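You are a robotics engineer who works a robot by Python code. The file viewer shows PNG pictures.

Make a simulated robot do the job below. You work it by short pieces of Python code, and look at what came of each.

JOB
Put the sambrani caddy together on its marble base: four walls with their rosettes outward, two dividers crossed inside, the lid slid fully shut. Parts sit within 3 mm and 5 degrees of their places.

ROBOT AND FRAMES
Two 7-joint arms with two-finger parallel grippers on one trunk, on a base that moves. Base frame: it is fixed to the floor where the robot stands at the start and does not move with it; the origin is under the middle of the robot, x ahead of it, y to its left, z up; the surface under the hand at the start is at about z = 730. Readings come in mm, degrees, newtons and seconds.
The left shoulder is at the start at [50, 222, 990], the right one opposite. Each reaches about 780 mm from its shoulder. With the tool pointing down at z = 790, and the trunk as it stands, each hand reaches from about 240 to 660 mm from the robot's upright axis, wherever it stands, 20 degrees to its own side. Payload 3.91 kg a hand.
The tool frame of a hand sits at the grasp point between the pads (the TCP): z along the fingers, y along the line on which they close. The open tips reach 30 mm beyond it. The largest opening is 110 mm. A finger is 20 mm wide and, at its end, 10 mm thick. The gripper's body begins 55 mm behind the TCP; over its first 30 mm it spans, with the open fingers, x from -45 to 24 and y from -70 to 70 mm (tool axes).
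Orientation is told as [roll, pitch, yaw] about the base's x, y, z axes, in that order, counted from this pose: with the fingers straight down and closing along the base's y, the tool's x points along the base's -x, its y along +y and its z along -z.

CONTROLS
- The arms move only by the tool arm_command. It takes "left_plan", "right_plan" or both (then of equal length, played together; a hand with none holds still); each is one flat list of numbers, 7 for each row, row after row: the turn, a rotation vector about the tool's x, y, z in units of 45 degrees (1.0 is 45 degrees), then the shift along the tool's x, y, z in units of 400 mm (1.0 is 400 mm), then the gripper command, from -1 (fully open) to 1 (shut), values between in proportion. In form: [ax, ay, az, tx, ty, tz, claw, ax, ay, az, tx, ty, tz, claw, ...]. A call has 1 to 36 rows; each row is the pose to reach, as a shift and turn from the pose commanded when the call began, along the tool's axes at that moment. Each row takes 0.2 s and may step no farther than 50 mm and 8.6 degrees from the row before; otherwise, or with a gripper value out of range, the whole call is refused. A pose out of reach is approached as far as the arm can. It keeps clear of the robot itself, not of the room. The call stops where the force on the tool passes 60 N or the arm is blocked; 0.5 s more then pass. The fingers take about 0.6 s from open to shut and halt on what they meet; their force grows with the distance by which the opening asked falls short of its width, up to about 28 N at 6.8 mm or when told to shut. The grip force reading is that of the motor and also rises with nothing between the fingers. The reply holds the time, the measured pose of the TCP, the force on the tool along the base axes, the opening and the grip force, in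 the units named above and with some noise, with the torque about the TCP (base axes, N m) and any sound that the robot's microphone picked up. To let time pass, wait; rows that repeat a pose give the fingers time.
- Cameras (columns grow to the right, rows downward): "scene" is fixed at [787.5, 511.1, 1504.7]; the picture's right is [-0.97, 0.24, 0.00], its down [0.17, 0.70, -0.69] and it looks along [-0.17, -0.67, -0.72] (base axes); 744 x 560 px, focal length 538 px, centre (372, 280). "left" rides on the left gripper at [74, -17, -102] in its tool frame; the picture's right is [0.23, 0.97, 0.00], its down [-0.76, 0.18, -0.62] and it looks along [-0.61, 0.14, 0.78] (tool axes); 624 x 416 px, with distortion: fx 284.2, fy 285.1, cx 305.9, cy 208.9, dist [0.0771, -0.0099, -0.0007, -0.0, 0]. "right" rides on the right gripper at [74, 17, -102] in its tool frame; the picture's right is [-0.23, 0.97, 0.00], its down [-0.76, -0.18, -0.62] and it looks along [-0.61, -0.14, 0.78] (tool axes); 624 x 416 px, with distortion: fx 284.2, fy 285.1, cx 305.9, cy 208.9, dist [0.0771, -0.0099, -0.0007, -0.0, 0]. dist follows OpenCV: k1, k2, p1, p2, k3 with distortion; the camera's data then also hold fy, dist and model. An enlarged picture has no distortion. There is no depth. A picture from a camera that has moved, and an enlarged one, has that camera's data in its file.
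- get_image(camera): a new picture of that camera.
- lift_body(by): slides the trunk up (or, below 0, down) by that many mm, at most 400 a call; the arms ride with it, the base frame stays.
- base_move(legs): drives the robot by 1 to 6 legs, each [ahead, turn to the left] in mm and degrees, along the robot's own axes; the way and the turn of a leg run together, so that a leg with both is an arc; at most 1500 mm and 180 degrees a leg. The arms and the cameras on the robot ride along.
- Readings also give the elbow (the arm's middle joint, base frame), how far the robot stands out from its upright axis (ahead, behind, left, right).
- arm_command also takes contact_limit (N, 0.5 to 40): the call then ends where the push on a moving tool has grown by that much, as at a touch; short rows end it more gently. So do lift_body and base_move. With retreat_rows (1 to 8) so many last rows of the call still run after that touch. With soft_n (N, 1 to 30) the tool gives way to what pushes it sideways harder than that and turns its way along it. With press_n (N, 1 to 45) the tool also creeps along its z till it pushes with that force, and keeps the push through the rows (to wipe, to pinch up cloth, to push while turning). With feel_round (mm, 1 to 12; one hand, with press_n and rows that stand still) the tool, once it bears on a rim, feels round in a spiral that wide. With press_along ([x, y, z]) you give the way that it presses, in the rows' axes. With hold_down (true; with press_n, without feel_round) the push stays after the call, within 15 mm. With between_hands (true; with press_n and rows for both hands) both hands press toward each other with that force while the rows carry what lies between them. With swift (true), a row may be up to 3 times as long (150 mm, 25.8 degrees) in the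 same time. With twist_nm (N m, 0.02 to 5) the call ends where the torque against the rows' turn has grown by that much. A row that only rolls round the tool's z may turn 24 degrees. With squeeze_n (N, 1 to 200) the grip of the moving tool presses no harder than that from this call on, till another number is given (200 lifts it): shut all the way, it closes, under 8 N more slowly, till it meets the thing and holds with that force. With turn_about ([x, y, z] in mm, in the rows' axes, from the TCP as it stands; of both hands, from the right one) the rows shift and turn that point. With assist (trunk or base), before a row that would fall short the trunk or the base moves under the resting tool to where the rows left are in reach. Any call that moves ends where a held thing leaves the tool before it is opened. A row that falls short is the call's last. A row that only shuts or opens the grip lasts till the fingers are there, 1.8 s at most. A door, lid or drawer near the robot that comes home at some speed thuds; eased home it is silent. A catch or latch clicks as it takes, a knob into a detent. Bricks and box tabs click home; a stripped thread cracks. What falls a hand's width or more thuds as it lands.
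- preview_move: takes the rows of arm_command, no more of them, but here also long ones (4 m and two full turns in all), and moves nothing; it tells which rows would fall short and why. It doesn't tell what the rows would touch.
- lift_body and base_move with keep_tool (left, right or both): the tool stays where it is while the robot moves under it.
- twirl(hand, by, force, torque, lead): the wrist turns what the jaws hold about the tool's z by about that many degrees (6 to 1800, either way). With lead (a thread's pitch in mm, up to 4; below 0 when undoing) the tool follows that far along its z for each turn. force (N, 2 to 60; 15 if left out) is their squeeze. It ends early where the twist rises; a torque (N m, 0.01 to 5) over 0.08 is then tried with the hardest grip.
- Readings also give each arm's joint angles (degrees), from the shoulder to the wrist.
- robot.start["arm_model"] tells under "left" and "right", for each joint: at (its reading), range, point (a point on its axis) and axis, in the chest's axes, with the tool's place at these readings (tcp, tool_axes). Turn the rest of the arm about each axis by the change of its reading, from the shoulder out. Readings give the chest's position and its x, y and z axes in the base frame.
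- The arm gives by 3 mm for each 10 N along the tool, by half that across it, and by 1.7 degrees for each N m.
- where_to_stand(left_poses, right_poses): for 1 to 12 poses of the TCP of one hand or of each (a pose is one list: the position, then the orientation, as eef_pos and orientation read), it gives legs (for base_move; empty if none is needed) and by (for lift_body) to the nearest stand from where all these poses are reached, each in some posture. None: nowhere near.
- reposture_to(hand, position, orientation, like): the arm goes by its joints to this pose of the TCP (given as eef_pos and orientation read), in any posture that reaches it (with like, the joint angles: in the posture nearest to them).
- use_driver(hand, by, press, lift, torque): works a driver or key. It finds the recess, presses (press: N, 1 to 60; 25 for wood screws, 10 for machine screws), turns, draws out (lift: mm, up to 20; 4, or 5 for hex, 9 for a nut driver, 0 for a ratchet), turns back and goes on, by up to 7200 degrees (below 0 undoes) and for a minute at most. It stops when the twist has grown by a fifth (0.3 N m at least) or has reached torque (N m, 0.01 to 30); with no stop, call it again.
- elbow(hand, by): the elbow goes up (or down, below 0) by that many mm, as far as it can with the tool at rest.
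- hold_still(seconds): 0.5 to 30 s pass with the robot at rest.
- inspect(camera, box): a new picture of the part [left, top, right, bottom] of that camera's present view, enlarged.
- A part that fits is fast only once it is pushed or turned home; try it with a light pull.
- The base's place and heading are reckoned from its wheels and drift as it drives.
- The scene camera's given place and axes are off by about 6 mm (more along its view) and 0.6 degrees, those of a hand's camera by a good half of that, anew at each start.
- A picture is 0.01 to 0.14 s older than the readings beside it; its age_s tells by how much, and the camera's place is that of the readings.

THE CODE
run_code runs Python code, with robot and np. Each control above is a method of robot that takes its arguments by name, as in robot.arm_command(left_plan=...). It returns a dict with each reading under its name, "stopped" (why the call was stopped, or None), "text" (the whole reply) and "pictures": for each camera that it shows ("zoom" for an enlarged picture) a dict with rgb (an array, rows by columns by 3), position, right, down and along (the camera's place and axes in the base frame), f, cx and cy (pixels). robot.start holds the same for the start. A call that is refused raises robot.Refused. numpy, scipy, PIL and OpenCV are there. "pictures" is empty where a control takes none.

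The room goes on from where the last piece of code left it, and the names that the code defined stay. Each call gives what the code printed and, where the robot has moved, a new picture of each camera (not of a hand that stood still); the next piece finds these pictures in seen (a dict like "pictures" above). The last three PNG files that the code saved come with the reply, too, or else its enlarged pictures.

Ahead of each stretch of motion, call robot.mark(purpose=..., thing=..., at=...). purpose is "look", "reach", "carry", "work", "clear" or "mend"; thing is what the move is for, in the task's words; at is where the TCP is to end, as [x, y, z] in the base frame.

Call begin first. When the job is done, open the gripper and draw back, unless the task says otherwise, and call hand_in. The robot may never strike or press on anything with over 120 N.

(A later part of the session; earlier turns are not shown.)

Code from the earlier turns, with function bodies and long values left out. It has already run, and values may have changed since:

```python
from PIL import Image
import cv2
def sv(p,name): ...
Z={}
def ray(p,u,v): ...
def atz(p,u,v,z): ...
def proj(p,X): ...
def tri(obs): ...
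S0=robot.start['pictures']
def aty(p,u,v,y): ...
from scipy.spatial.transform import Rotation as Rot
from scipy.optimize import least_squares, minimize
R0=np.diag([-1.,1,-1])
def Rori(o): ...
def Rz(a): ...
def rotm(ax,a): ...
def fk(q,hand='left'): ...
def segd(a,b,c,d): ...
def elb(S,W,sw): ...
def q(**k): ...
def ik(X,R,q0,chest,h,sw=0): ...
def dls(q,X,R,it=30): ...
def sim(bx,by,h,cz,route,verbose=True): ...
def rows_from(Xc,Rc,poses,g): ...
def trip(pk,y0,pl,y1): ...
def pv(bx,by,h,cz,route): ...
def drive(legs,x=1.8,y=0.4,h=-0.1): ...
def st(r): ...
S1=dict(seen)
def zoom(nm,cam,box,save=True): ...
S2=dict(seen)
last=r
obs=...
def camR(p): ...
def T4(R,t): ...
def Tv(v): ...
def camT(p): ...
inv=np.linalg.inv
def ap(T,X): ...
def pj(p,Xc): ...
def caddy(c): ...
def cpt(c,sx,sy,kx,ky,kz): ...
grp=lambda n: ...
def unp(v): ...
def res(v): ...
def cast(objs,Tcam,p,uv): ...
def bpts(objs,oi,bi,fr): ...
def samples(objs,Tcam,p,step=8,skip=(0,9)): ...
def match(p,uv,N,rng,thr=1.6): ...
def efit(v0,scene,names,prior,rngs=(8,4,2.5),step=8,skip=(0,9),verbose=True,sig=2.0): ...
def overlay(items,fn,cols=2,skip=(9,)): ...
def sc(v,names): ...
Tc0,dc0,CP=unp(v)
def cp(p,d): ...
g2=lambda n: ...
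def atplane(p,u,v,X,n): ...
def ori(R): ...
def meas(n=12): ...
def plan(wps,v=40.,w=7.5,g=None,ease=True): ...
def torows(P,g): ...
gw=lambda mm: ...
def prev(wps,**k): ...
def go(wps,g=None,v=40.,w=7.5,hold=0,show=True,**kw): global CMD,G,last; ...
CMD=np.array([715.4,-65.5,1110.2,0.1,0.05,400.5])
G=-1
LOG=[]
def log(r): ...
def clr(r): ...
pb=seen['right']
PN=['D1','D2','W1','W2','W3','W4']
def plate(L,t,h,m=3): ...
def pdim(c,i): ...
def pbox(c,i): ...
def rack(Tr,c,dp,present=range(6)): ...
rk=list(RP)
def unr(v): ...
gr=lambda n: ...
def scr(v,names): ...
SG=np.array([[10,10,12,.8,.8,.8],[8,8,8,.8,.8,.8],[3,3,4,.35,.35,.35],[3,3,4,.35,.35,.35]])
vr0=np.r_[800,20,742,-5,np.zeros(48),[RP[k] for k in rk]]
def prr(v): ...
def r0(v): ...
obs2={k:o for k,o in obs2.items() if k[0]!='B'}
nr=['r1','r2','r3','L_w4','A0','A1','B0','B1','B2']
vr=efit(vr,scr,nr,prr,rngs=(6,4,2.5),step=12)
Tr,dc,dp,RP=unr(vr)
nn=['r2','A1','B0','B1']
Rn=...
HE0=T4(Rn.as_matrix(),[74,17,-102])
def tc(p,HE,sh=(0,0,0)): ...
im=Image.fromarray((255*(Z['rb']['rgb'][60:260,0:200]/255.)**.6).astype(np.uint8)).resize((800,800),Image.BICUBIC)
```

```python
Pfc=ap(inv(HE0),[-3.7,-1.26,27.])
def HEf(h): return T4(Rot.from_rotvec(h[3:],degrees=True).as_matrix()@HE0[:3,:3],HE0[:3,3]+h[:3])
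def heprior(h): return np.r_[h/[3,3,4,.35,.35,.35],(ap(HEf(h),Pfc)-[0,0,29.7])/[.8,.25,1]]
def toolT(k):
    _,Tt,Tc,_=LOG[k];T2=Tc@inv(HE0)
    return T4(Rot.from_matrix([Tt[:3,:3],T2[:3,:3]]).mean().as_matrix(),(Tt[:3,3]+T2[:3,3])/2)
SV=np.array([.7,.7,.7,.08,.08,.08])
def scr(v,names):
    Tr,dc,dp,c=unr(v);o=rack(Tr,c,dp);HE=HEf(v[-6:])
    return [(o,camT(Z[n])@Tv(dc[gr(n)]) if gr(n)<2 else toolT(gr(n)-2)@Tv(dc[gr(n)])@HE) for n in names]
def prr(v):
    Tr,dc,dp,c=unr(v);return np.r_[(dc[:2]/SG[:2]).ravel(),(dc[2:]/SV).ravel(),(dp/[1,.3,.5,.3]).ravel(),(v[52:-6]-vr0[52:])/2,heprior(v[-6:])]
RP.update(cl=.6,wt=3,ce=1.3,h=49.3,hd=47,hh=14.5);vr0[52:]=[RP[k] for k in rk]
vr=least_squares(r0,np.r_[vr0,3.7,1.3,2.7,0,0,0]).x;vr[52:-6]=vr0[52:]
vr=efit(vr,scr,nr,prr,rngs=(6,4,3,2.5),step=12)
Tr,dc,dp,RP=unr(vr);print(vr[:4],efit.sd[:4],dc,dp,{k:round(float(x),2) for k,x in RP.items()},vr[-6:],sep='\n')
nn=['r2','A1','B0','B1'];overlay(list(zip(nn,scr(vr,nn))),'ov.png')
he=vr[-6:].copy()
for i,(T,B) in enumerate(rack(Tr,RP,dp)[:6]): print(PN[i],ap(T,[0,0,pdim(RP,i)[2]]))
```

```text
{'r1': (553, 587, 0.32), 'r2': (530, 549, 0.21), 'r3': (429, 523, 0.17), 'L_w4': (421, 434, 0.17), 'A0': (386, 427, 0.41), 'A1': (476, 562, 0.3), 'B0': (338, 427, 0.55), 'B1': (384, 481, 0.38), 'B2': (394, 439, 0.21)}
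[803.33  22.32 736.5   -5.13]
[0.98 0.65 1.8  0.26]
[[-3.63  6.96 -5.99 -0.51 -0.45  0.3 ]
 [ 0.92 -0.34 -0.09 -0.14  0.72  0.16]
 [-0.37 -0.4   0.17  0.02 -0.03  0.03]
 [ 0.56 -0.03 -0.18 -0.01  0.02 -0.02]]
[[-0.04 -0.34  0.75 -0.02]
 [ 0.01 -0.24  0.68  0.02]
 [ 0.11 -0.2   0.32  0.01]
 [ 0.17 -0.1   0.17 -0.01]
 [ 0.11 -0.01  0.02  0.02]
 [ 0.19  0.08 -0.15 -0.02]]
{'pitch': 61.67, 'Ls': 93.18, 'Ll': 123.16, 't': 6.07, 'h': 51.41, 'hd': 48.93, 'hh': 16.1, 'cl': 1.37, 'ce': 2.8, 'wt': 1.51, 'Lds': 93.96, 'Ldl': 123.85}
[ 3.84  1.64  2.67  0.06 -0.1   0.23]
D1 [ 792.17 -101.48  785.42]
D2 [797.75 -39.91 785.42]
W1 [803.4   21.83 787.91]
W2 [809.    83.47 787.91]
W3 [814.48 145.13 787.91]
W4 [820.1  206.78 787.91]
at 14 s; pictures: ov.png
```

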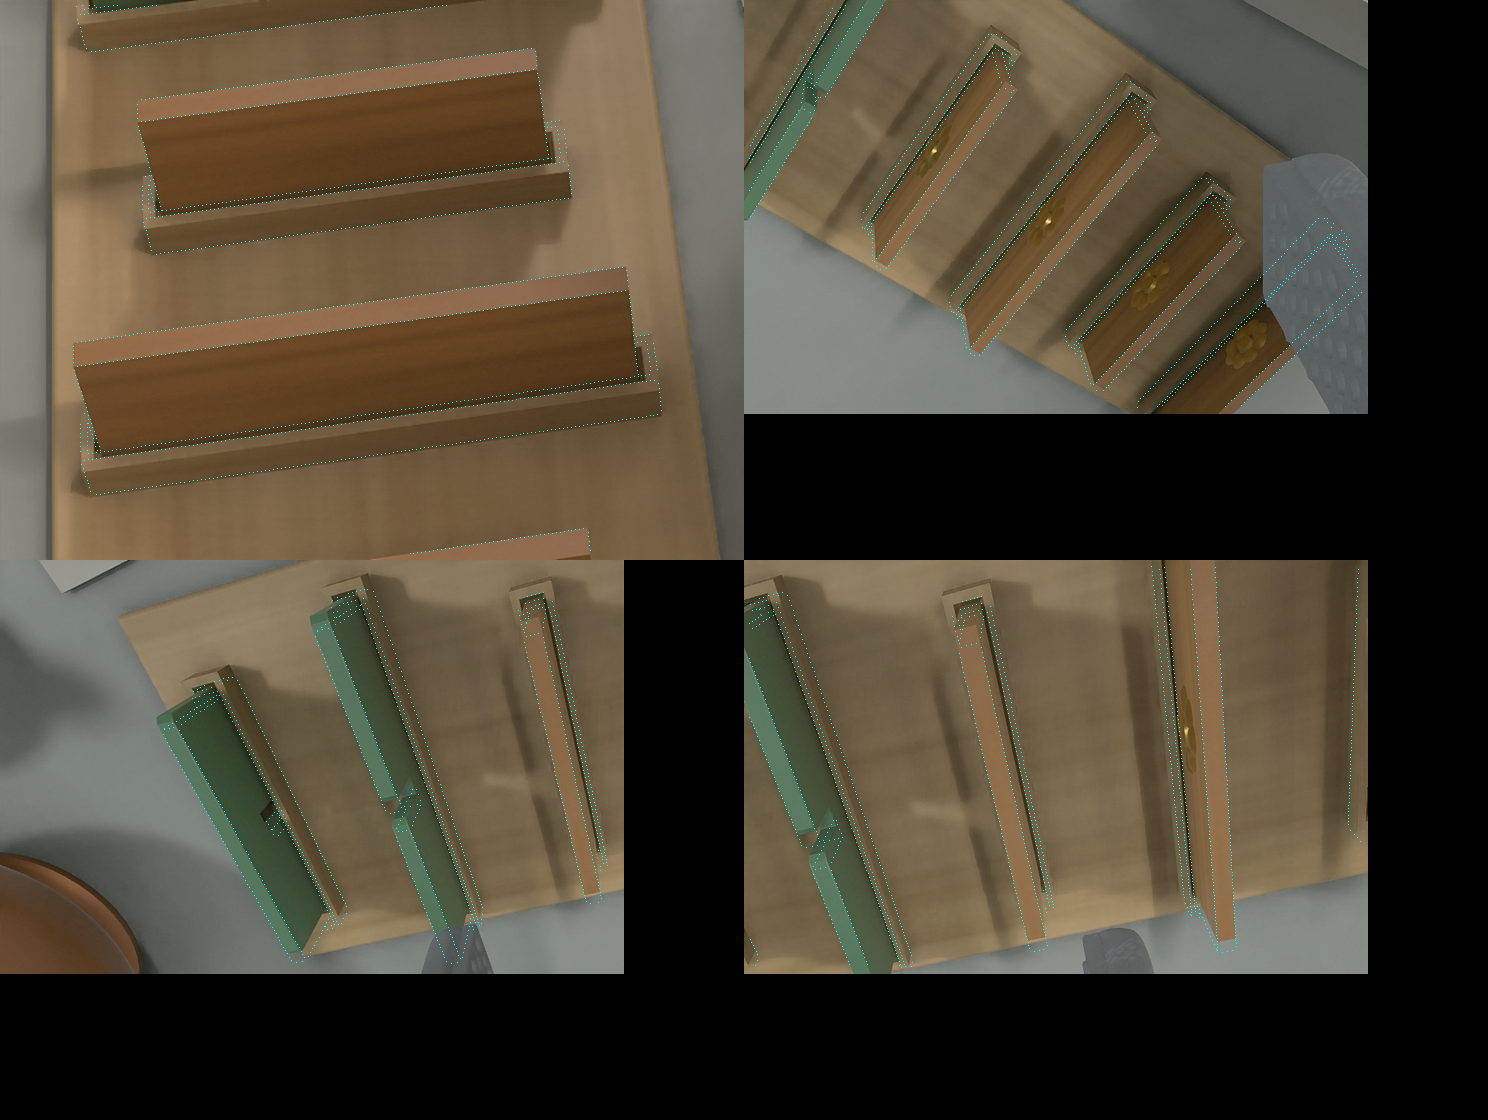

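```python
obs2={k:list(o) for k,o in obs.items() if k[0]!='B'}
for k,o in [('W1n',('B1',222,67)),('W1f',('B1',293,380)),('W2f',('B1',483,380)),('D1n',('B0',165,156)),('D1f',('B0',294,394)),('D2n',('B0',319,58))]: obs2[k]+=[o]*2
vr[52:-6]=vr0[52:]
vr=least_squares(r0,vr).x;print(vr[:4])
vr=efit(vr,scr,nr,r0,rngs=(6,4,3,2.5),step=12)
Tr,dc,dp,RP=unr(vr);print(vr[:4],efit.sd[:4],dc,dp,{k:round(float(x),2) for k,x in RP.items()},vr[-6:],sep='\n')
nn=['B2','A1','B0','B1'];overlay(list(zip(nn,scr(vr,nn))),'ov.png')
he=vr[-6:].copy()
for i,(T,B) in enumerate(rack(Tr,RP,dp)[:6]): print(PN[i],ap(T,[0,0,pdim(RP,i)[2]]))
```

```text
[802.62  22.13 741.4   -4.97]
{'r1': (544, 584, 0.36), 'r2': (530, 549, 0.23), 'r3': (427, 522, 0.17), 'L_w4': (417, 435, 0.21), 'A0': (383, 428, 0.41), 'A1': (473, 561, 0.28), 'B0': (336, 426, 0.57), 'B1': (387, 482, 0.33), 'B2': (393, 439, 0.2)}
[802.38  22.24 740.04  -5.02]
[0.3  0.29 0.89 0.11]
[[-5.35  4.54 -4.01 -0.53 -0.33  0.16]
 [ 0.3   7.14  3.29  0.5   1.1  -0.27]
 [-1.02 -0.47  0.57  0.02 -0.1  -0.  ]
 [ 0.45 -0.41 -1.04  0.05 -0.03  0.  ]]
[[-0.48 -0.31  0.78  0.03]
 [-0.01 -0.25  0.69  0.08]
 [-0.   -0.25  0.32  0.04]
 [ 0.13 -0.1   0.23  0.  ]
 [ 0.22 -0.03  0.03  0.01]
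 [ 0.24  0.08 -0.13 -0.04]]
{'pitch': 61.33, 'Ls': 92.66, 'Ll': 122.43, 't': 6.03, 'h': 51.16, 'hd': 48.69, 'hh': 16.05, 'cl': 1.37, 'ce': 2.85, 'wt': 1.51, 'Lds': 93.3, 'Ldl': 121.84}
[ 4.08  1.32  1.45 -0.02 -0.02  0.1 ]
D1 [ 791.07 -100.87  788.72]
D2 [796.93 -39.68 788.72]
W1 [802.33  21.71 791.19]
W2 [807.84  83.02 791.19]
W3 [813.33 144.34 791.19]
W4 [818.73 205.68 791.19]
at 14 s; pictures: ov.png
```

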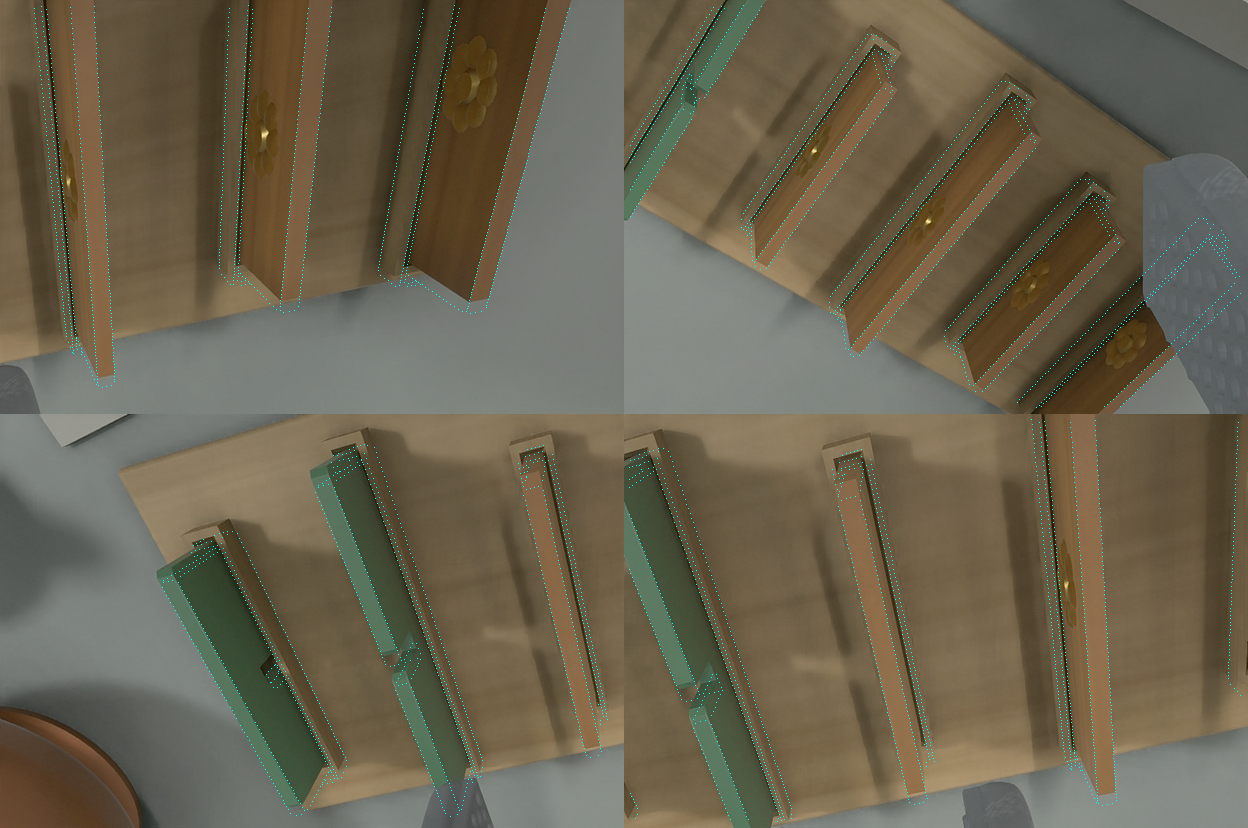

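```python
def r0(v):
    Tr,dc,dp,c=unr(v);o=[];ns=list({x[0] for ol in obs2.values() for x in ol});S=dict(zip(ns,scr(v,ns)))
    for k,ol in obs2.items():
        i=PN.index(k[:2]);L,t,h=pdim(c,i)
        for n,u,w in ol:o+=list(pj(Z[n],ap(inv(S[n][1])@S[n][0][i][0],[[L/2*(1 if k[2]=='f' else -1),0,h]]))[0]-[u,w])
    return np.r_[np.array(o)/2,prr(v)]
vr[52:-6]=vr0[52:]
vr=least_squares(r0,vr).x;print(vr[:4])
vr=efit(vr,scr,nr,prr,rngs=(6,4),step=12,skip=(4,))
vr[52+rk.index('hh')]=vr[52+rk.index('h')]-35.7
vr=efit(vr,scr,nr,prr,rngs=(4,3,2.5),step=12)
Tr,dc,dp,RP=unr(vr);print(vr[:4],efit.sd[:4],dc,dp,{k:round(float(x),2) for k,x in RP.items()},vr[-6:],sep='\n')
nn=['B2','A1','B0','B1'];overlay(list(zip(nn,scr(vr,nn))),'ov.png')
he=vr[-6:].copy()
for i,(T,B) in enumerate(rack(Tr,RP,dp)[:6]): print(PN[i],ap(T,[0,0,pdim(RP,i)[2]]))
```

```text
[799.43  21.89 735.83  -5.15]
{'r1': (293, 293, 0.29), 'r2': (211, 211, 0.12), 'r3': (196, 196, 0.08), 'L_w4': (192, 192, 0.06), 'A0': (154, 154, 0.14), 'A1': (211, 230, 0.09), 'B0': (193, 196, 0.23), 'B1': (193, 193, 0.16), 'B2': (188, 188, 0.07)}
{'r1': (555, 586, 0.33), 'r2': (531, 548, 0.23), 'r3': (452, 524, 0.15), 'L_w4': (418, 426, 0.19), 'A0': (411, 433, 0.45), 'A1': (506, 561, 0.25), 'B0': (385, 431, 0.55), 'B1': (391, 486, 0.4), 'B2': (399, 432, 0.19)}
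[799.66  22.65 737.1   -5.  ]
[0.96 0.64 1.79 0.26]
[[ 1.45  6.81 -3.94 -0.48 -0.58  0.22]
 [ 1.   -2.48 -1.84 -0.12  0.8   0.03]
 [-0.03 -0.03  0.27 -0.01 -0.    0.02]
 [ 0.01 -0.04 -0.28  0.02 -0.01 -0.01]]
[[ 0.08 -0.33  0.75 -0.05]
 [ 0.13 -0.27  0.62  0.  ]
 [ 0.2  -0.2   0.29 -0.  ]
 [ 0.19 -0.08  0.17 -0.02]
 [ 0.12  0.    0.    0.  ]
 [ 0.16  0.09 -0.15 -0.02]]
{'pitch': 61.56, 'Ls': 92.95, 'Ll': 122.84, 't': 6.05, 'h': 51.33, 'hd': 48.82, 'hh': 16.15, 'cl': 1.38, 'ce': 2.74, 'wt': 1.54, 'Lds': 93.71, 'Ldl': 123.62}
[ 3.51  1.5   2.6   0.05 -0.05  0.11]
D1 [ 788.92 -100.98  785.92]
D2 [794.35 -39.48 785.92]
W1 [799.82  22.18 788.42]
W2 [805.2   83.73 788.42]
W3 [810.51 145.29 788.42]
W4 [815.94 206.84 788.42]
at 14 s; pictures: ov.png
```

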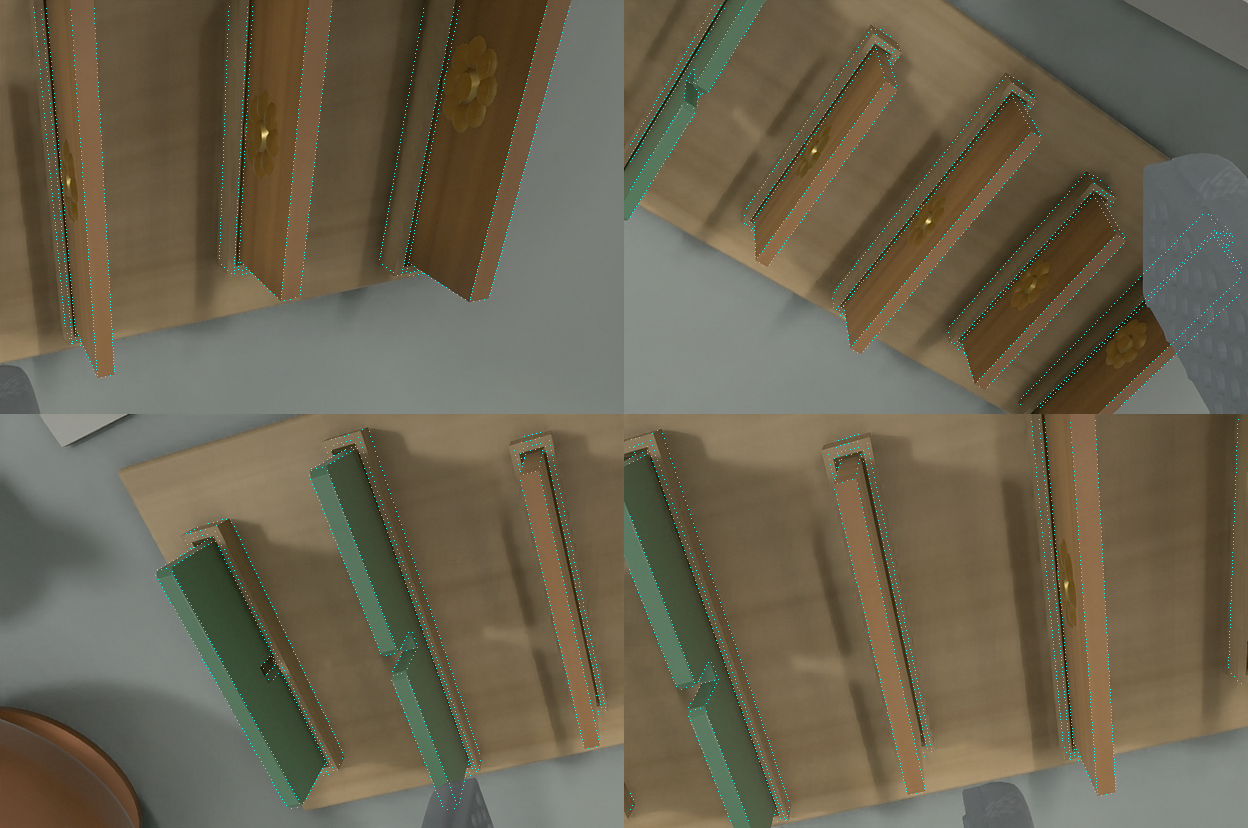

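```python
CMD[:3]=toolT(-1)[:3,3];print(CMD)
r=go([[799.8,22.2,805.5,0,0,355]],g=gw(22));log(r);clr(r)
zoom('C0','right',[200,0,400,140],False);zoom('C1','right',[220,110,420,270],False);zoom('C2','right',[380,0,624,250],False)
def tool2(): return toolT(-1)@HEf(he)
o=rack(Tr,RP,dp)
overlay([(n,(o,tool2())) for n in('C0','C1','C2')],'ov.png',skip=(4,))
```

```text
[799.61  21.41 927.59   0.     0.   355.  ]
stop: None
   t 15.6
   right_eef_pos [800.1, 21.5, 806.3]
   right_orientation [0.1, -0.2, -5.0]
   right_ft_force [1.0, -0.3, -1.0]
   right_moment [-0.04, 0.01, -0.01]
   right_gripper_width 21.9
   right_grip_force 0.0
   right_joint angles [-66.3, 144.4, 27.8, 83.4, -57.6, 48.6, -110.2]
   right_elbow [688.5, -173.3, 1176.5]
   chest position [221.9, -62.8, 1095.4]
   robot x, y, heading [226.1, -61.7, 40.7]
   cmd [799.8  22.2 805.5   0.    0.  355. ] 5
cam in tcp [  73.8    17.08 -101.43] [-27.43 -34.49  98.57] in cmd [  73.8    16.23 -102.  ] [-27.68 -34.55  98.58]
easel clearance (axis): upper 168 fore 120
at 16 s; pictures: scene, right, ov.png
```

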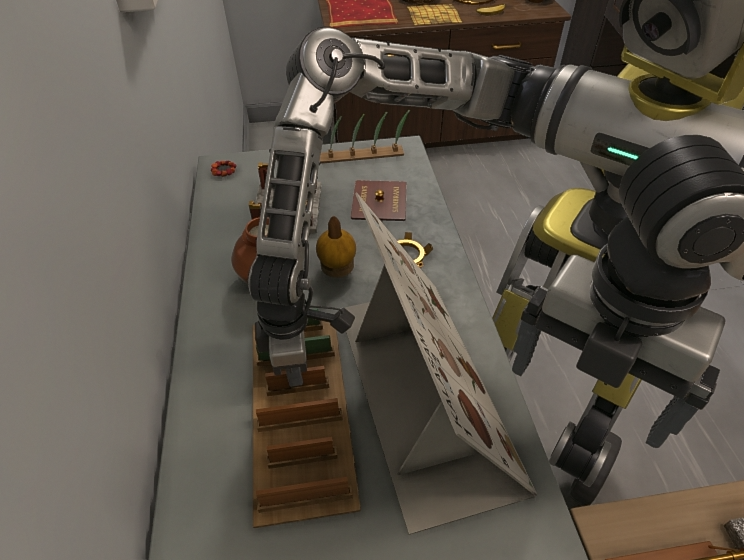

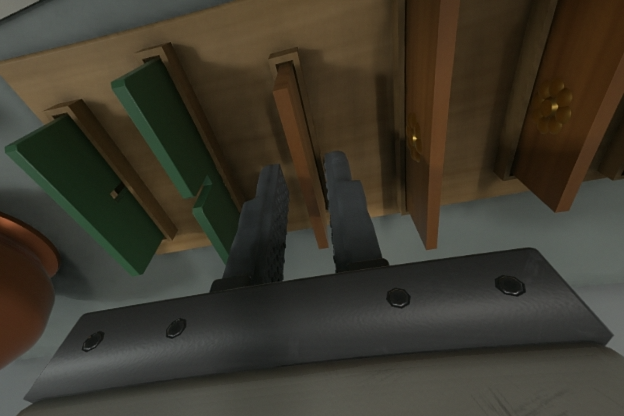

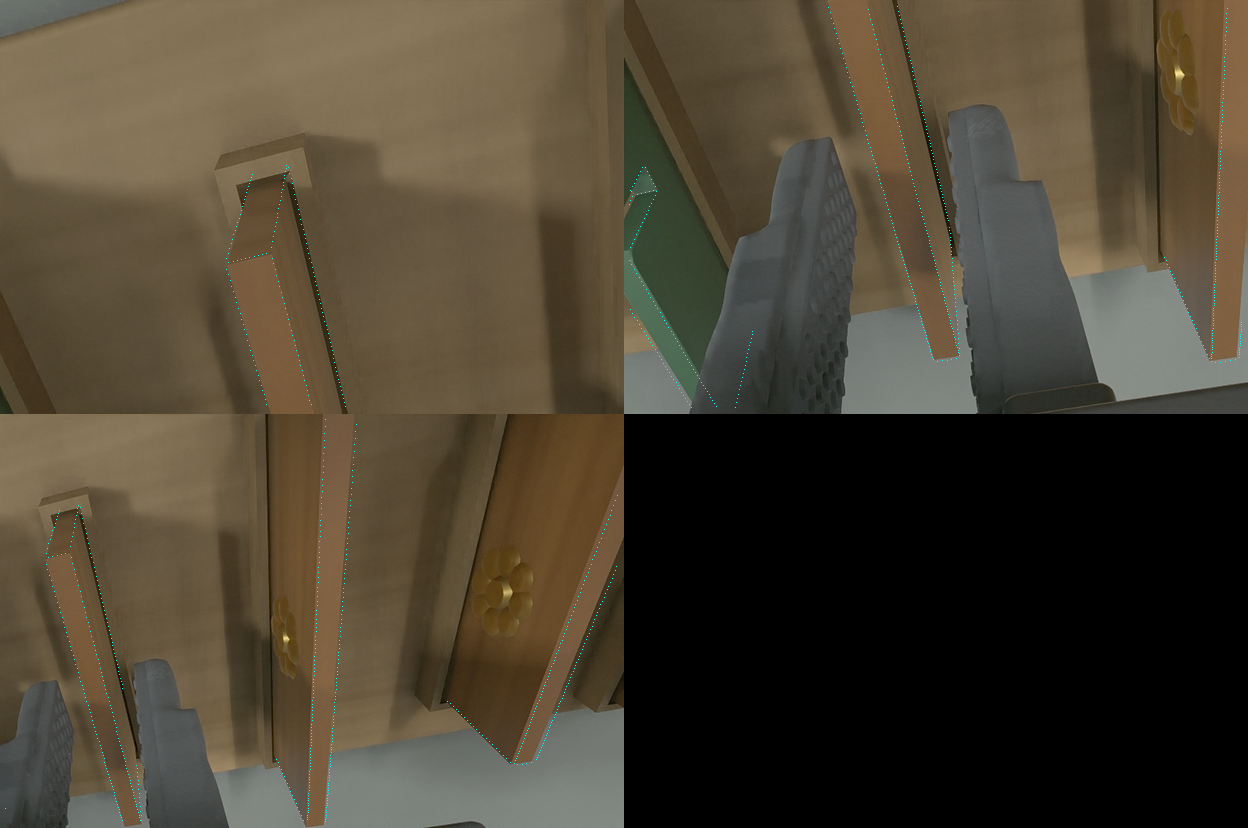

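```python
VI={n:2 for n in('C0','C1','C2')};VI.update({n:1 for n in('B0','B1','B2')});VI.update(A0=0,A1=0)
def grip(g,**kw):
    global G,last
    r=robot.arm_command(right_plan=[0,0,0,0,0,0,g],**kw);G=g;last=r;st(r);return r
def cw(x,y,z=0): return ap(Tc0,[x,y,z])
pL=cw(0,65.75);print(pL)
wp=[[799.8,22.2,830,0,0,355],[799.8,22.2,850,0,0,355],[795,-20,940,0,0,338],[785,-250,965,0,0,255],[774,-385,935,0,0,185],[pL[0],pL[1],890,0,0,166.4]]
print(prev(wp))
r=grip(1);log(r)
zoom('D0','right',[235,35,375,135],False);zoom('D1','right',[220,110,420,270])
```

```text
[ 772.22 -395.98  747.32]
every row is in reach
stop: None
   t 16.2
   right_eef_pos [799.9, 21.5, 806.6]
   right_orientation [0.1, -0.2, -5.0]
   right_ft_force [0.1, -0.1, 1.0]
   right_moment [-0.03, 0.02, 0.0]
   right_gripper_width 5.1
   right_grip_force 27.9
   right_joint angles [-66.3, 144.4, 27.9, 83.5, -57.6, 48.7, -110.1]
   right_elbow [689.8, -173.4, 1181.1]
   chest position [222.0, -63.1, 1095.5]
   robot x, y, heading [226.1, -61.7, 40.7]
cam in tcp [  73.8    17.08 -101.43] [-27.45 -34.45  98.59] in cmd [  73.99   16.21 -102.3 ] [-27.7  -34.51  98.6 ]
at 16 s; pictures: scene, right, D1.png
```

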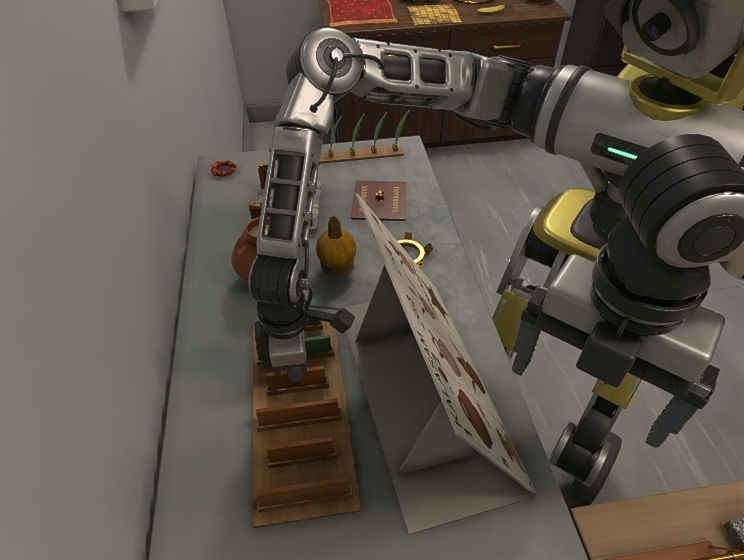

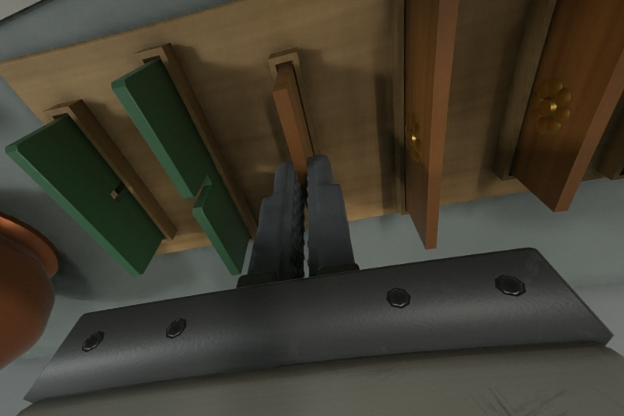

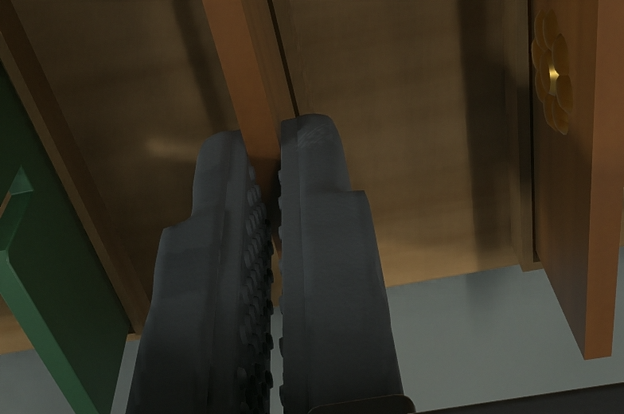

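```python
robot.mark(purpose='carry',thing='first short wall',at=[772,-396,812])
r=go(wp);log(r)
VI.update(D0=3,D1=3)
zoom('E0','right',[215,15,385,135],False);zoom('E1','right',[400,0,624,150],False);zoom('E2','right',[370,90,570,230],False)
overlay([(n,([(Tc0,caddy(CP))],tool2())) for n in('E0','E1','E2')],'ov.png')
```

```text
stopped in row 9 (right hand): the held thing left the tool; the commanded pose is now the measured one
stop: stopped in row 9 (right hand): the held thing left the tool; the commanded pose is now the measured one
   t 18.2
   right_eef_pos [790.1, -86.6, 955.8]
   right_orientation [0.3, 0.1, -45.6]
   right_ft_force [-0.6, 0.1, 0.1]
   right_moment [0.01, 0.02, 0.01]
   right_gripper_width 0.2
   right_grip_force 22.1
   right_joint angles [-29.0, 127.1, 14.6, 100.6, -59.9, 67.0, -75.1]
   right_elbow [635.6, -308.7, 1247.5]
   chest position [221.9, -63.1, 1094.1]
   robot x, y, heading [226.1, -61.7, 40.7]
   cmd [790.1 -86.6 955.8   0.3   0.1 314.4] 29
cam in tcp [  74.12   18.07 -101.08] [-27.35 -34.67  98.98] in cmd [  74.12   18.07 -101.08] [-27.35 -34.67  98.98]
at 19 s; pictures: scene, right, ov.png
```

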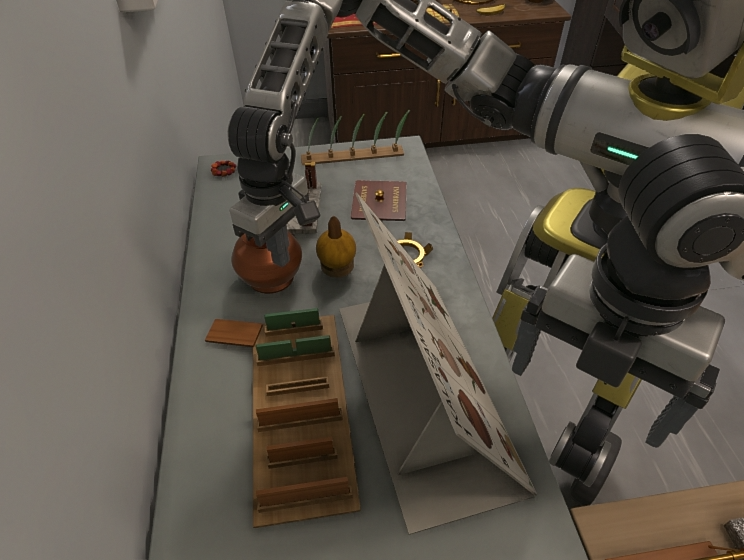

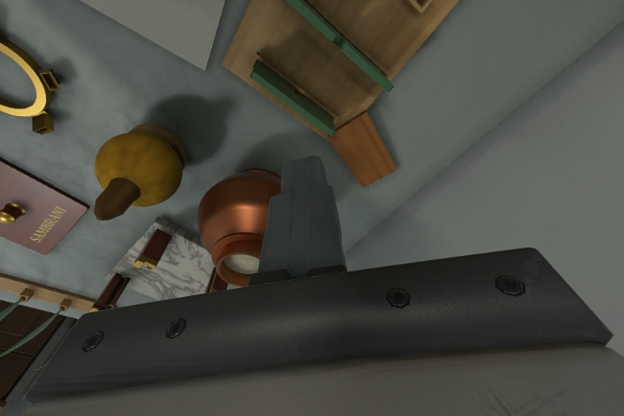

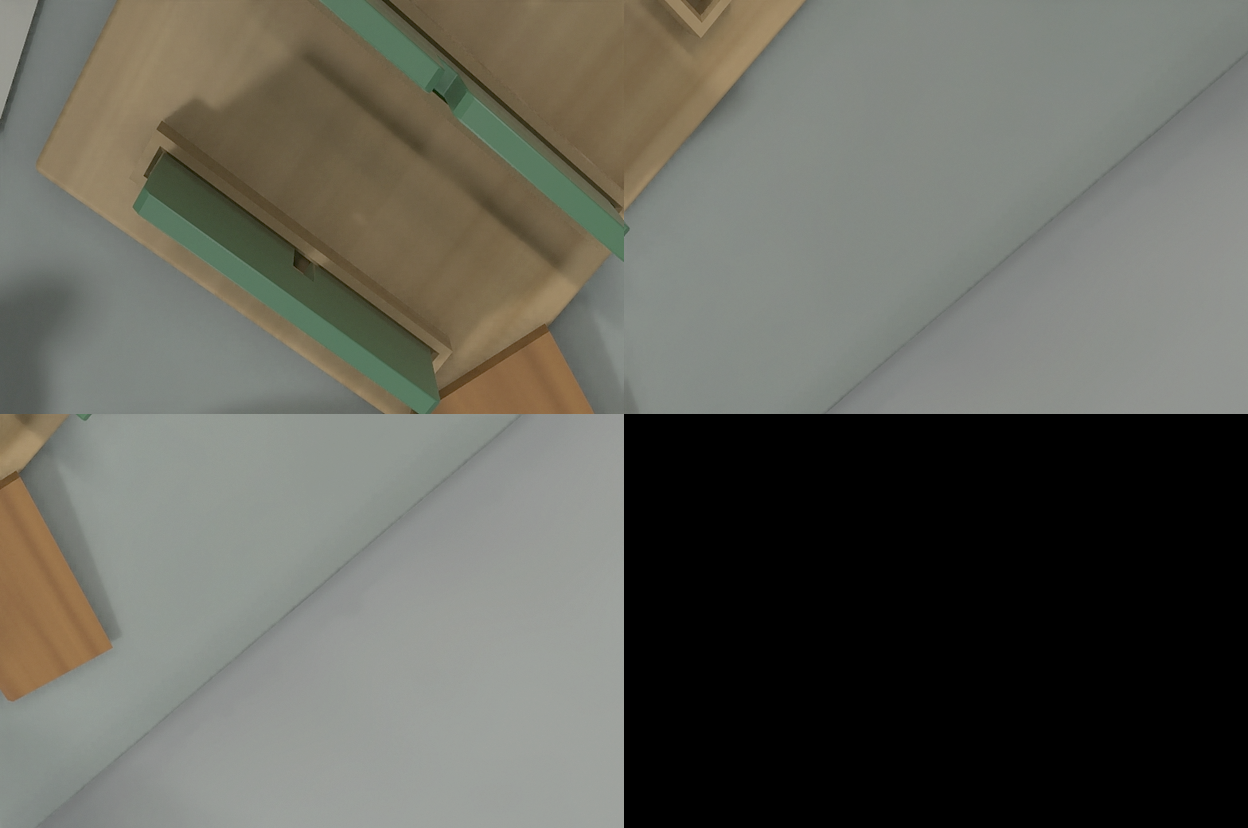

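```python
print(last['text'])
VI.update(E0=4)
zoom('F0','right',[305,100,425,195]);zoom('F1','scene',[195,300,285,365]);zoom('r1b','scene',[245,300,345,375],False);zoom('r2b','scene',[245,360,355,440],False)
a=np.concatenate([np.concatenate([Z['r1b']['rgb'],Z['r2b']['rgb']],1),np.concatenate([cv2.absdiff(Z['r1b']['rgb'],Z['r1']['rgb']),cv2.absdiff(Z['r2b']['rgb'],Z['r2']['rgb'])],1).clip(0,63)*4],0)
Image.fromarray(a).save('diff.png')
```

```text
t: 18.2
left_eef_pos: [549.5, 320.8, 1115.2]
left_orientation: [0.0, 0.1, 40.5]
left_ft_force: [-0.3, 0.0, 0.2]
left_moment: [0.0, 0.0, -0.01]
left_gripper_width: 110.2
left_grip_force: 0.0
left_joint angles: [110.7, 15.3, -82.3, 64.5, -76.8, 110.1, -127.1]
left_elbow: [284.1, 356.8, 1200.1]
right_eef_pos: [790.1, -86.6, 955.8]
right_orientation: [0.3, 0.1, -45.6]
right_ft_force: [-0.6, 0.1, 0.1]
right_moment: [0.01, 0.02, 0.01]
right_gripper_width: 0.2
right_grip_force: 22.1
right_joint angles: [-29.0, 127.1, 14.6, 100.6, -59.9, 67.0, -75.1]
right_elbow: [635.6, -308.7, 1247.5]
right joints allow a turn about the tool's z of: [260.0, -100.0]
trunk travel left (down, up): [-338.0, 145.0]
robot x, y, heading: [226.1, -61.7, 40.7]
stands out: [548.0, 293.0, 348.0, 527.0]
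chest position: [221.9, -63.1, 1094.1]
chest axes: [[0.7606, 0.6493, 0.0004], [-0.6493, 0.7606, 0.0002], [-0.0001, -0.0004, 1.0]]
stops so far: 1
stopped in row 9 (right hand): the held thing left the tool; the commanded pose is now the measured one
at 19 s; pictures: F0.png, F1.png, diff.png
```

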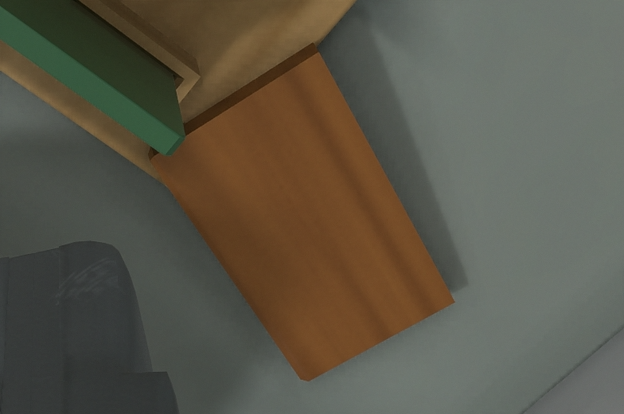

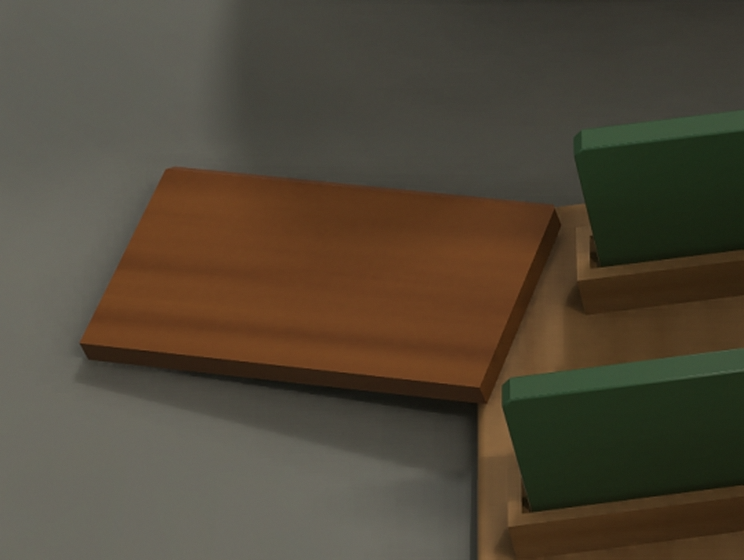

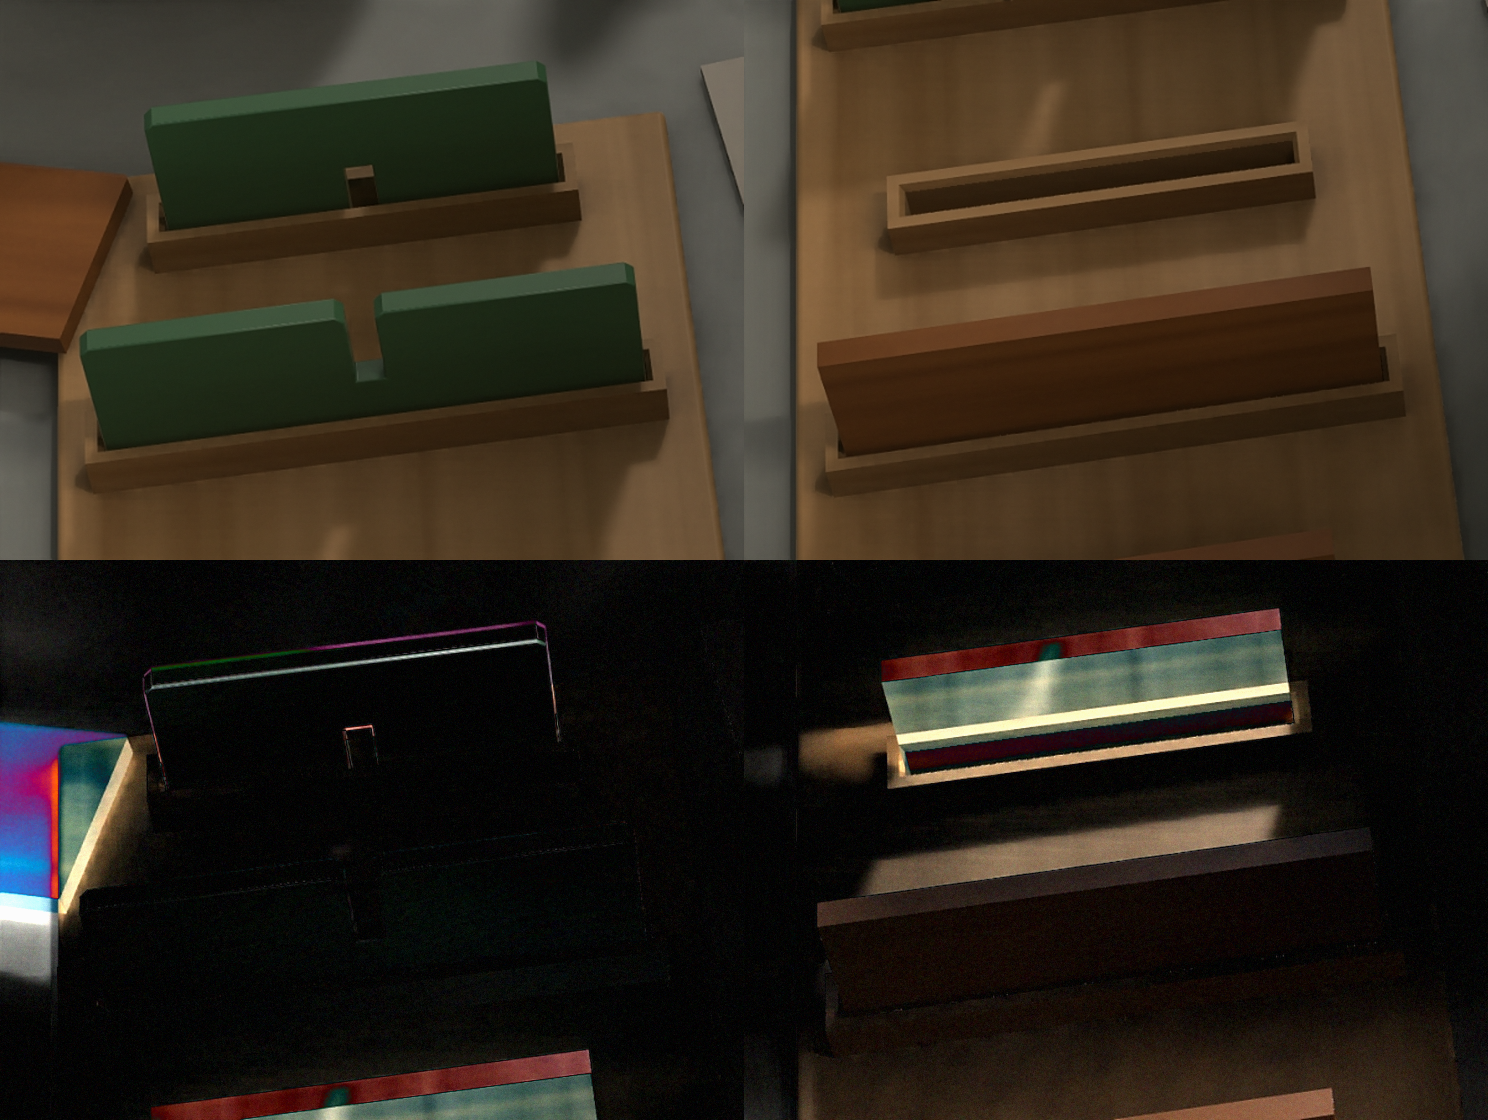

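```python
def fingers(w):
    B=[]
    for s in(-1,1):
        B+=[(-11,11,*sorted((s*(w/2-0.3),s*(w/2+11))),-2,31,9),(-12,12,*sorted((s*(w/2-0.3),s*(w/2+17))),-56,1,9)]
    return np.array(B+[(-45,27,-72,72,-90,-52,9)],float)
for ns,w in ((['C0','C1'],22),(['D0','D1'],5.5)):
    def s1(v,names): return [([(Tv([v[0],v[1],v[2],v[3],v[4],v[5]])@T4(R0,[0,0,49.4]),np.array([[-46.5,46.5,-3.02,3.02,15,49.4,3]])),(np.eye(4),fingers(w))],HEf(he)) for n in names]
    v0=np.array([0,.6,18,0,0,0.])
    v=efit(v0,s1,ns,lambda v:(v-v0)/[2,2,2,2,1,1],rngs=(8,4,2),step=5);print(v,efit.sd)
overlay(list(zip(ns,s1(v,ns))),'ov1.png')
TS=camT(Z['r1'])@Tv(dc[0]);TF=toolT(4)@HEf(he)
L2_=46.5
FO=[('F0',(-L2_,3,49.4),320,52),('F0',(L2_,3,49.4),455,301),('F0',(-L2_,-3,49.4),314,43),('F0',(L2_,3,1.5),307,381),('F1',(L2_,3,49.4),80,344),('F1',(-L2_,3,49.4),481,388),('F1',(-L2_,-3,49.4),486,403),('F1',(L2_,-3,49.4),87,359),('F1',(L2_,3,1.5),165,171),('F1',(-L2_,3,1.5),556,210)]
def f(v):
    return np.concatenate([pj(Z[n],ap(inv(TF if n=='F0' else TS@Tv(np.r_[v[6:9],0,0,0]))@Tv(v),[X]))[0]-[u,w] for n,X,u,w in FO]+[v[6:9]/1.5])
Ri=Rot.from_matrix(Rz(-20)@Rot.from_euler('x',-90,degrees=True).as_matrix()@Rz(180))
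FO=[(n,(-X[0],X[1],X[2]),u,w) for n,X,u,w in FO]
s=least_squares(f,np.r_[890,-120,738,Ri.as_rotvec(degrees=True),0,0,0]);TW=Tv(s.x);print(s.fun,s.x,np.round(TW,3))
for X in [(46.5,3,49.4),(46.5,3,0),(-46.5,3,49.4),(-46.5,3,0),(0,0,24.7)]:print(X,ap(TW,X))
def cq(p,T): return dict(p,position=T[:3,3],right=T[:3,0],down=T[:3,1],along=T[:3,2])
pr=cq(seen['right'],TF);ps=cq(S0['scene'],TS)
print('far edge',[atz(pr,*uv,729) for uv in[(350,252),(480,147),(615,30)]])
print('near edge',[atz(ps,*uv,729) for uv in[(418,137),(586,559)]])
print('easel foot',[atz(ps,*uv,731) for uv in[(341,308),(408,532),(535,495)]],'board',[atz(cq(Z['rack'],TS),*uv,739) for uv in [(250,69),(440,48),(500,500),(250,541)]])
print('easel top',tri([(ps,457,432),(cq(S2['left'],camT(S2['left'])),178,130)]))
print('pot',tri([(ps,261,229),(cq(S2['right'],toolT(0)@HEf(he)),110,61)]),'coco',tri([(ps,334,216),(pr,98,217)]))
```

```text
{'C0': (120, 125, 0.08), 'C1': (219, 220, 0.08)}
[ 0.25  0.56 18.01 -1.25  0.84  0.16] [0.13 0.07 0.39 0.09 0.21 0.06]
{'D0': (154, 162, 0.1), 'D1': (68, 68, 0.07)}
[-0.04  0.27 18.54 -1.4   1.06  0.13] [0.2  0.14 0.83 0.1  0.2  0.12]
[-0.85  0.1  -0.01  1.44 -0.29 -0.85  1.42 -0.74 -0.76 -0.8  -1.48 -0.74  0.97  1.01  1.35  0.81  0.9  -0.25 -1.04 -0.09 -0.62 -0.41  0.64] [ 885.46 -144.5   738.67   31.3   115.5   115.16   -0.93   -0.61    0.97] [[  -0.9     0.09    0.42  885.46]
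 [   0.42   -0.02    0.91 -144.5 ]
 [   0.09    1.     -0.02  738.67]
 [   0.      0.      0.      1.  ]]
(46.5, 3, 49.4) [864.84 -80.08 744.71]
(46.5, 3, 0) [ 843.85 -124.79  745.85]
(-46.5, 3, 49.4) [ 948.6  -119.62  736.32]
(-46.5, 3, 0) [ 927.61 -164.32  737.46]
(0, 0, 24.7) [ 895.95 -122.15  738.1 ]
far edge [array([ 993.86, -280.37,  729.  ]), array([1016.99,  -48.16,  729.  ]), array([1021.29,   88.28,  729.  ])]
near edge [array([ 380.7 , -672.61,  729.  ]), array([467.62, 368.79, 729.  ])]
easel foot [array([ 696.44, -137.37,  731.  ]), array([687.08, 280.19, 731.  ]), array([496.64, 275.18, 731.  ])] board [array([ 861.14, -131.04,  739.  ]), array([ 713.25, -115.67,  739.  ]), array([744.75, 237.53, 739.  ]), array([892.19, 225.37, 739.  ])]
easel top (array([645.5 , 278.18, 993.64]), [1.2, 1.2])
pot (array([ 814.72, -257.75,  850.61]), [1.5, 1.5]) coco (array([ 679.48, -254.38,  857.08]), [0.3, 0.3])
at 19 s; pictures: ov1.png
```

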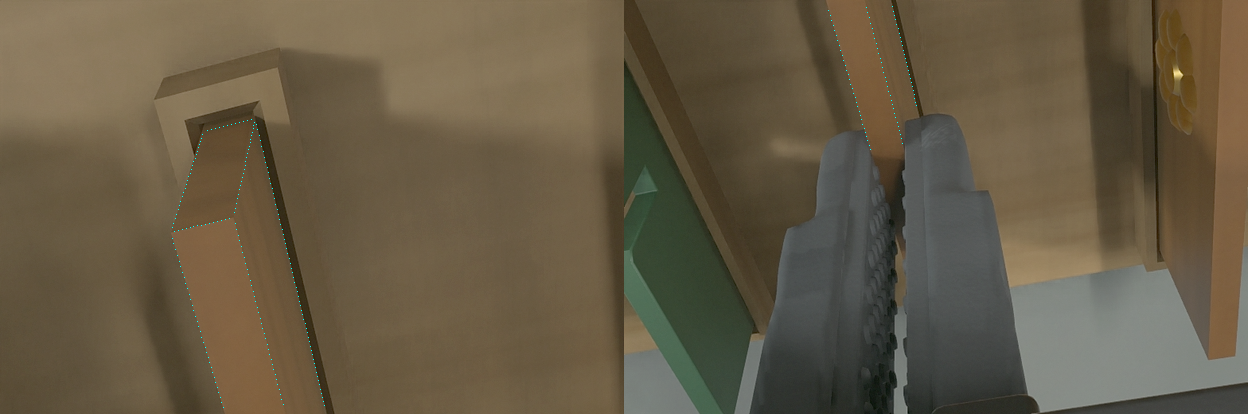

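```python
pc=ap(TW,[0,0,24.7]);yw=np.degrees(np.arctan2(TW[1,2],TW[0,2]))-90+360;print(pc,yw)
CMD[:3]=toolT(-1)[:3,3]
print(prev([[pc[0],pc[1],830,0,0,yw],[pc[0],pc[1],762,0,0,yw],[pc[0],pc[1],850,0,0,yw],[760,-30,1110,0,0,yw]]))
# left arm check for the regrip
XL=np.array(last['left_eef_pos']);RL=Rori(last['left_orientation'])
ax=Rz(yw)[:,0];ay=Rz(yw)[:,1];up=np.array([0,0,1.])
RH1=np.c_[ay,up,ax];RH2=np.c_[up,-ay,ax];H=np.array([760,-30,1090.])
print(Rot.from_matrix(RL.T@RH1).as_rotvec(degrees=True),ori(RH1))
print(robot.preview_move(left_plan=rows_from(XL,RL,[(H-ax*120,RH1),(H-ax*46,RH1),(H-ax*46,RH2),(H-ax*140,RH2)],0))['text'])
robot.mark(purpose='mend',thing='fallen short wall',at=[pc[0],pc[1],762])
r=go([[pc[0]-10,pc[1]+3,880,0,0,yw-2],[pc[0],pc[1],805,0,0,yw]],g=gw(72));log(r);clr(r)
zoom('G0','right',[190,55,420,225],False)
overlay([('G0',([(TW,plate(93,6,49.4))],tool2()))],'ov.png')
```

```text
[ 895.95 -122.15  738.1 ] 334.8525586038231
right hand would fall short: row 7 (row 7: joint 1 at its end (1 is at the shoulder); short by 27.0 mm and 0.0 degrees; another posture of the arm reaches the last pose; with assist the robot looks for a place from which the rows are in reach)
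[ -24.67 -113.89  113.85] [  90.      0.   -115.15]
left hand would fall short: row 1, 2, 3, 4 (row 1: joint 5 at its end (1 is at the shoulder); short by 62.0 mm and 32.0 degrees; another posture of the arm reaches the last pose; with assist the robot looks for a place from which the rows are in reach)
stop: None
   t 20.5
   right_eef_pos [896.2, -122.8, 803.6]
   right_orientation [-0.2, 0.1, -25.5]
   right_ft_force [0.5, 0.3, 0.1]
   right_moment [0.02, -0.02, 0.02]
   right_gripper_width 71.8
   right_grip_force 0.1
   right_joint angles [-67.0, 130.6, 20.4, 67.5, -48.7, 53.0, -119.9]
   right_elbow [694.0, -242.7, 1161.4]
   chest position [222.1, -62.9, 1096.1]
   robot x, y, heading [226.1, -61.7, 40.7]
   cmd [ 895.95 -122.15  805.      0.      0.    334.85] 7
cam in tcp [  73.52   17.29 -100.33] [-27.51 -34.48  98.81] in cmd [ 72.73  17.61 -99.  ] [-27.2  -34.69  99.08]
easel clearance (axis): upper 173 fore 156
at 20 s; pictures: scene, right, ov.png
```

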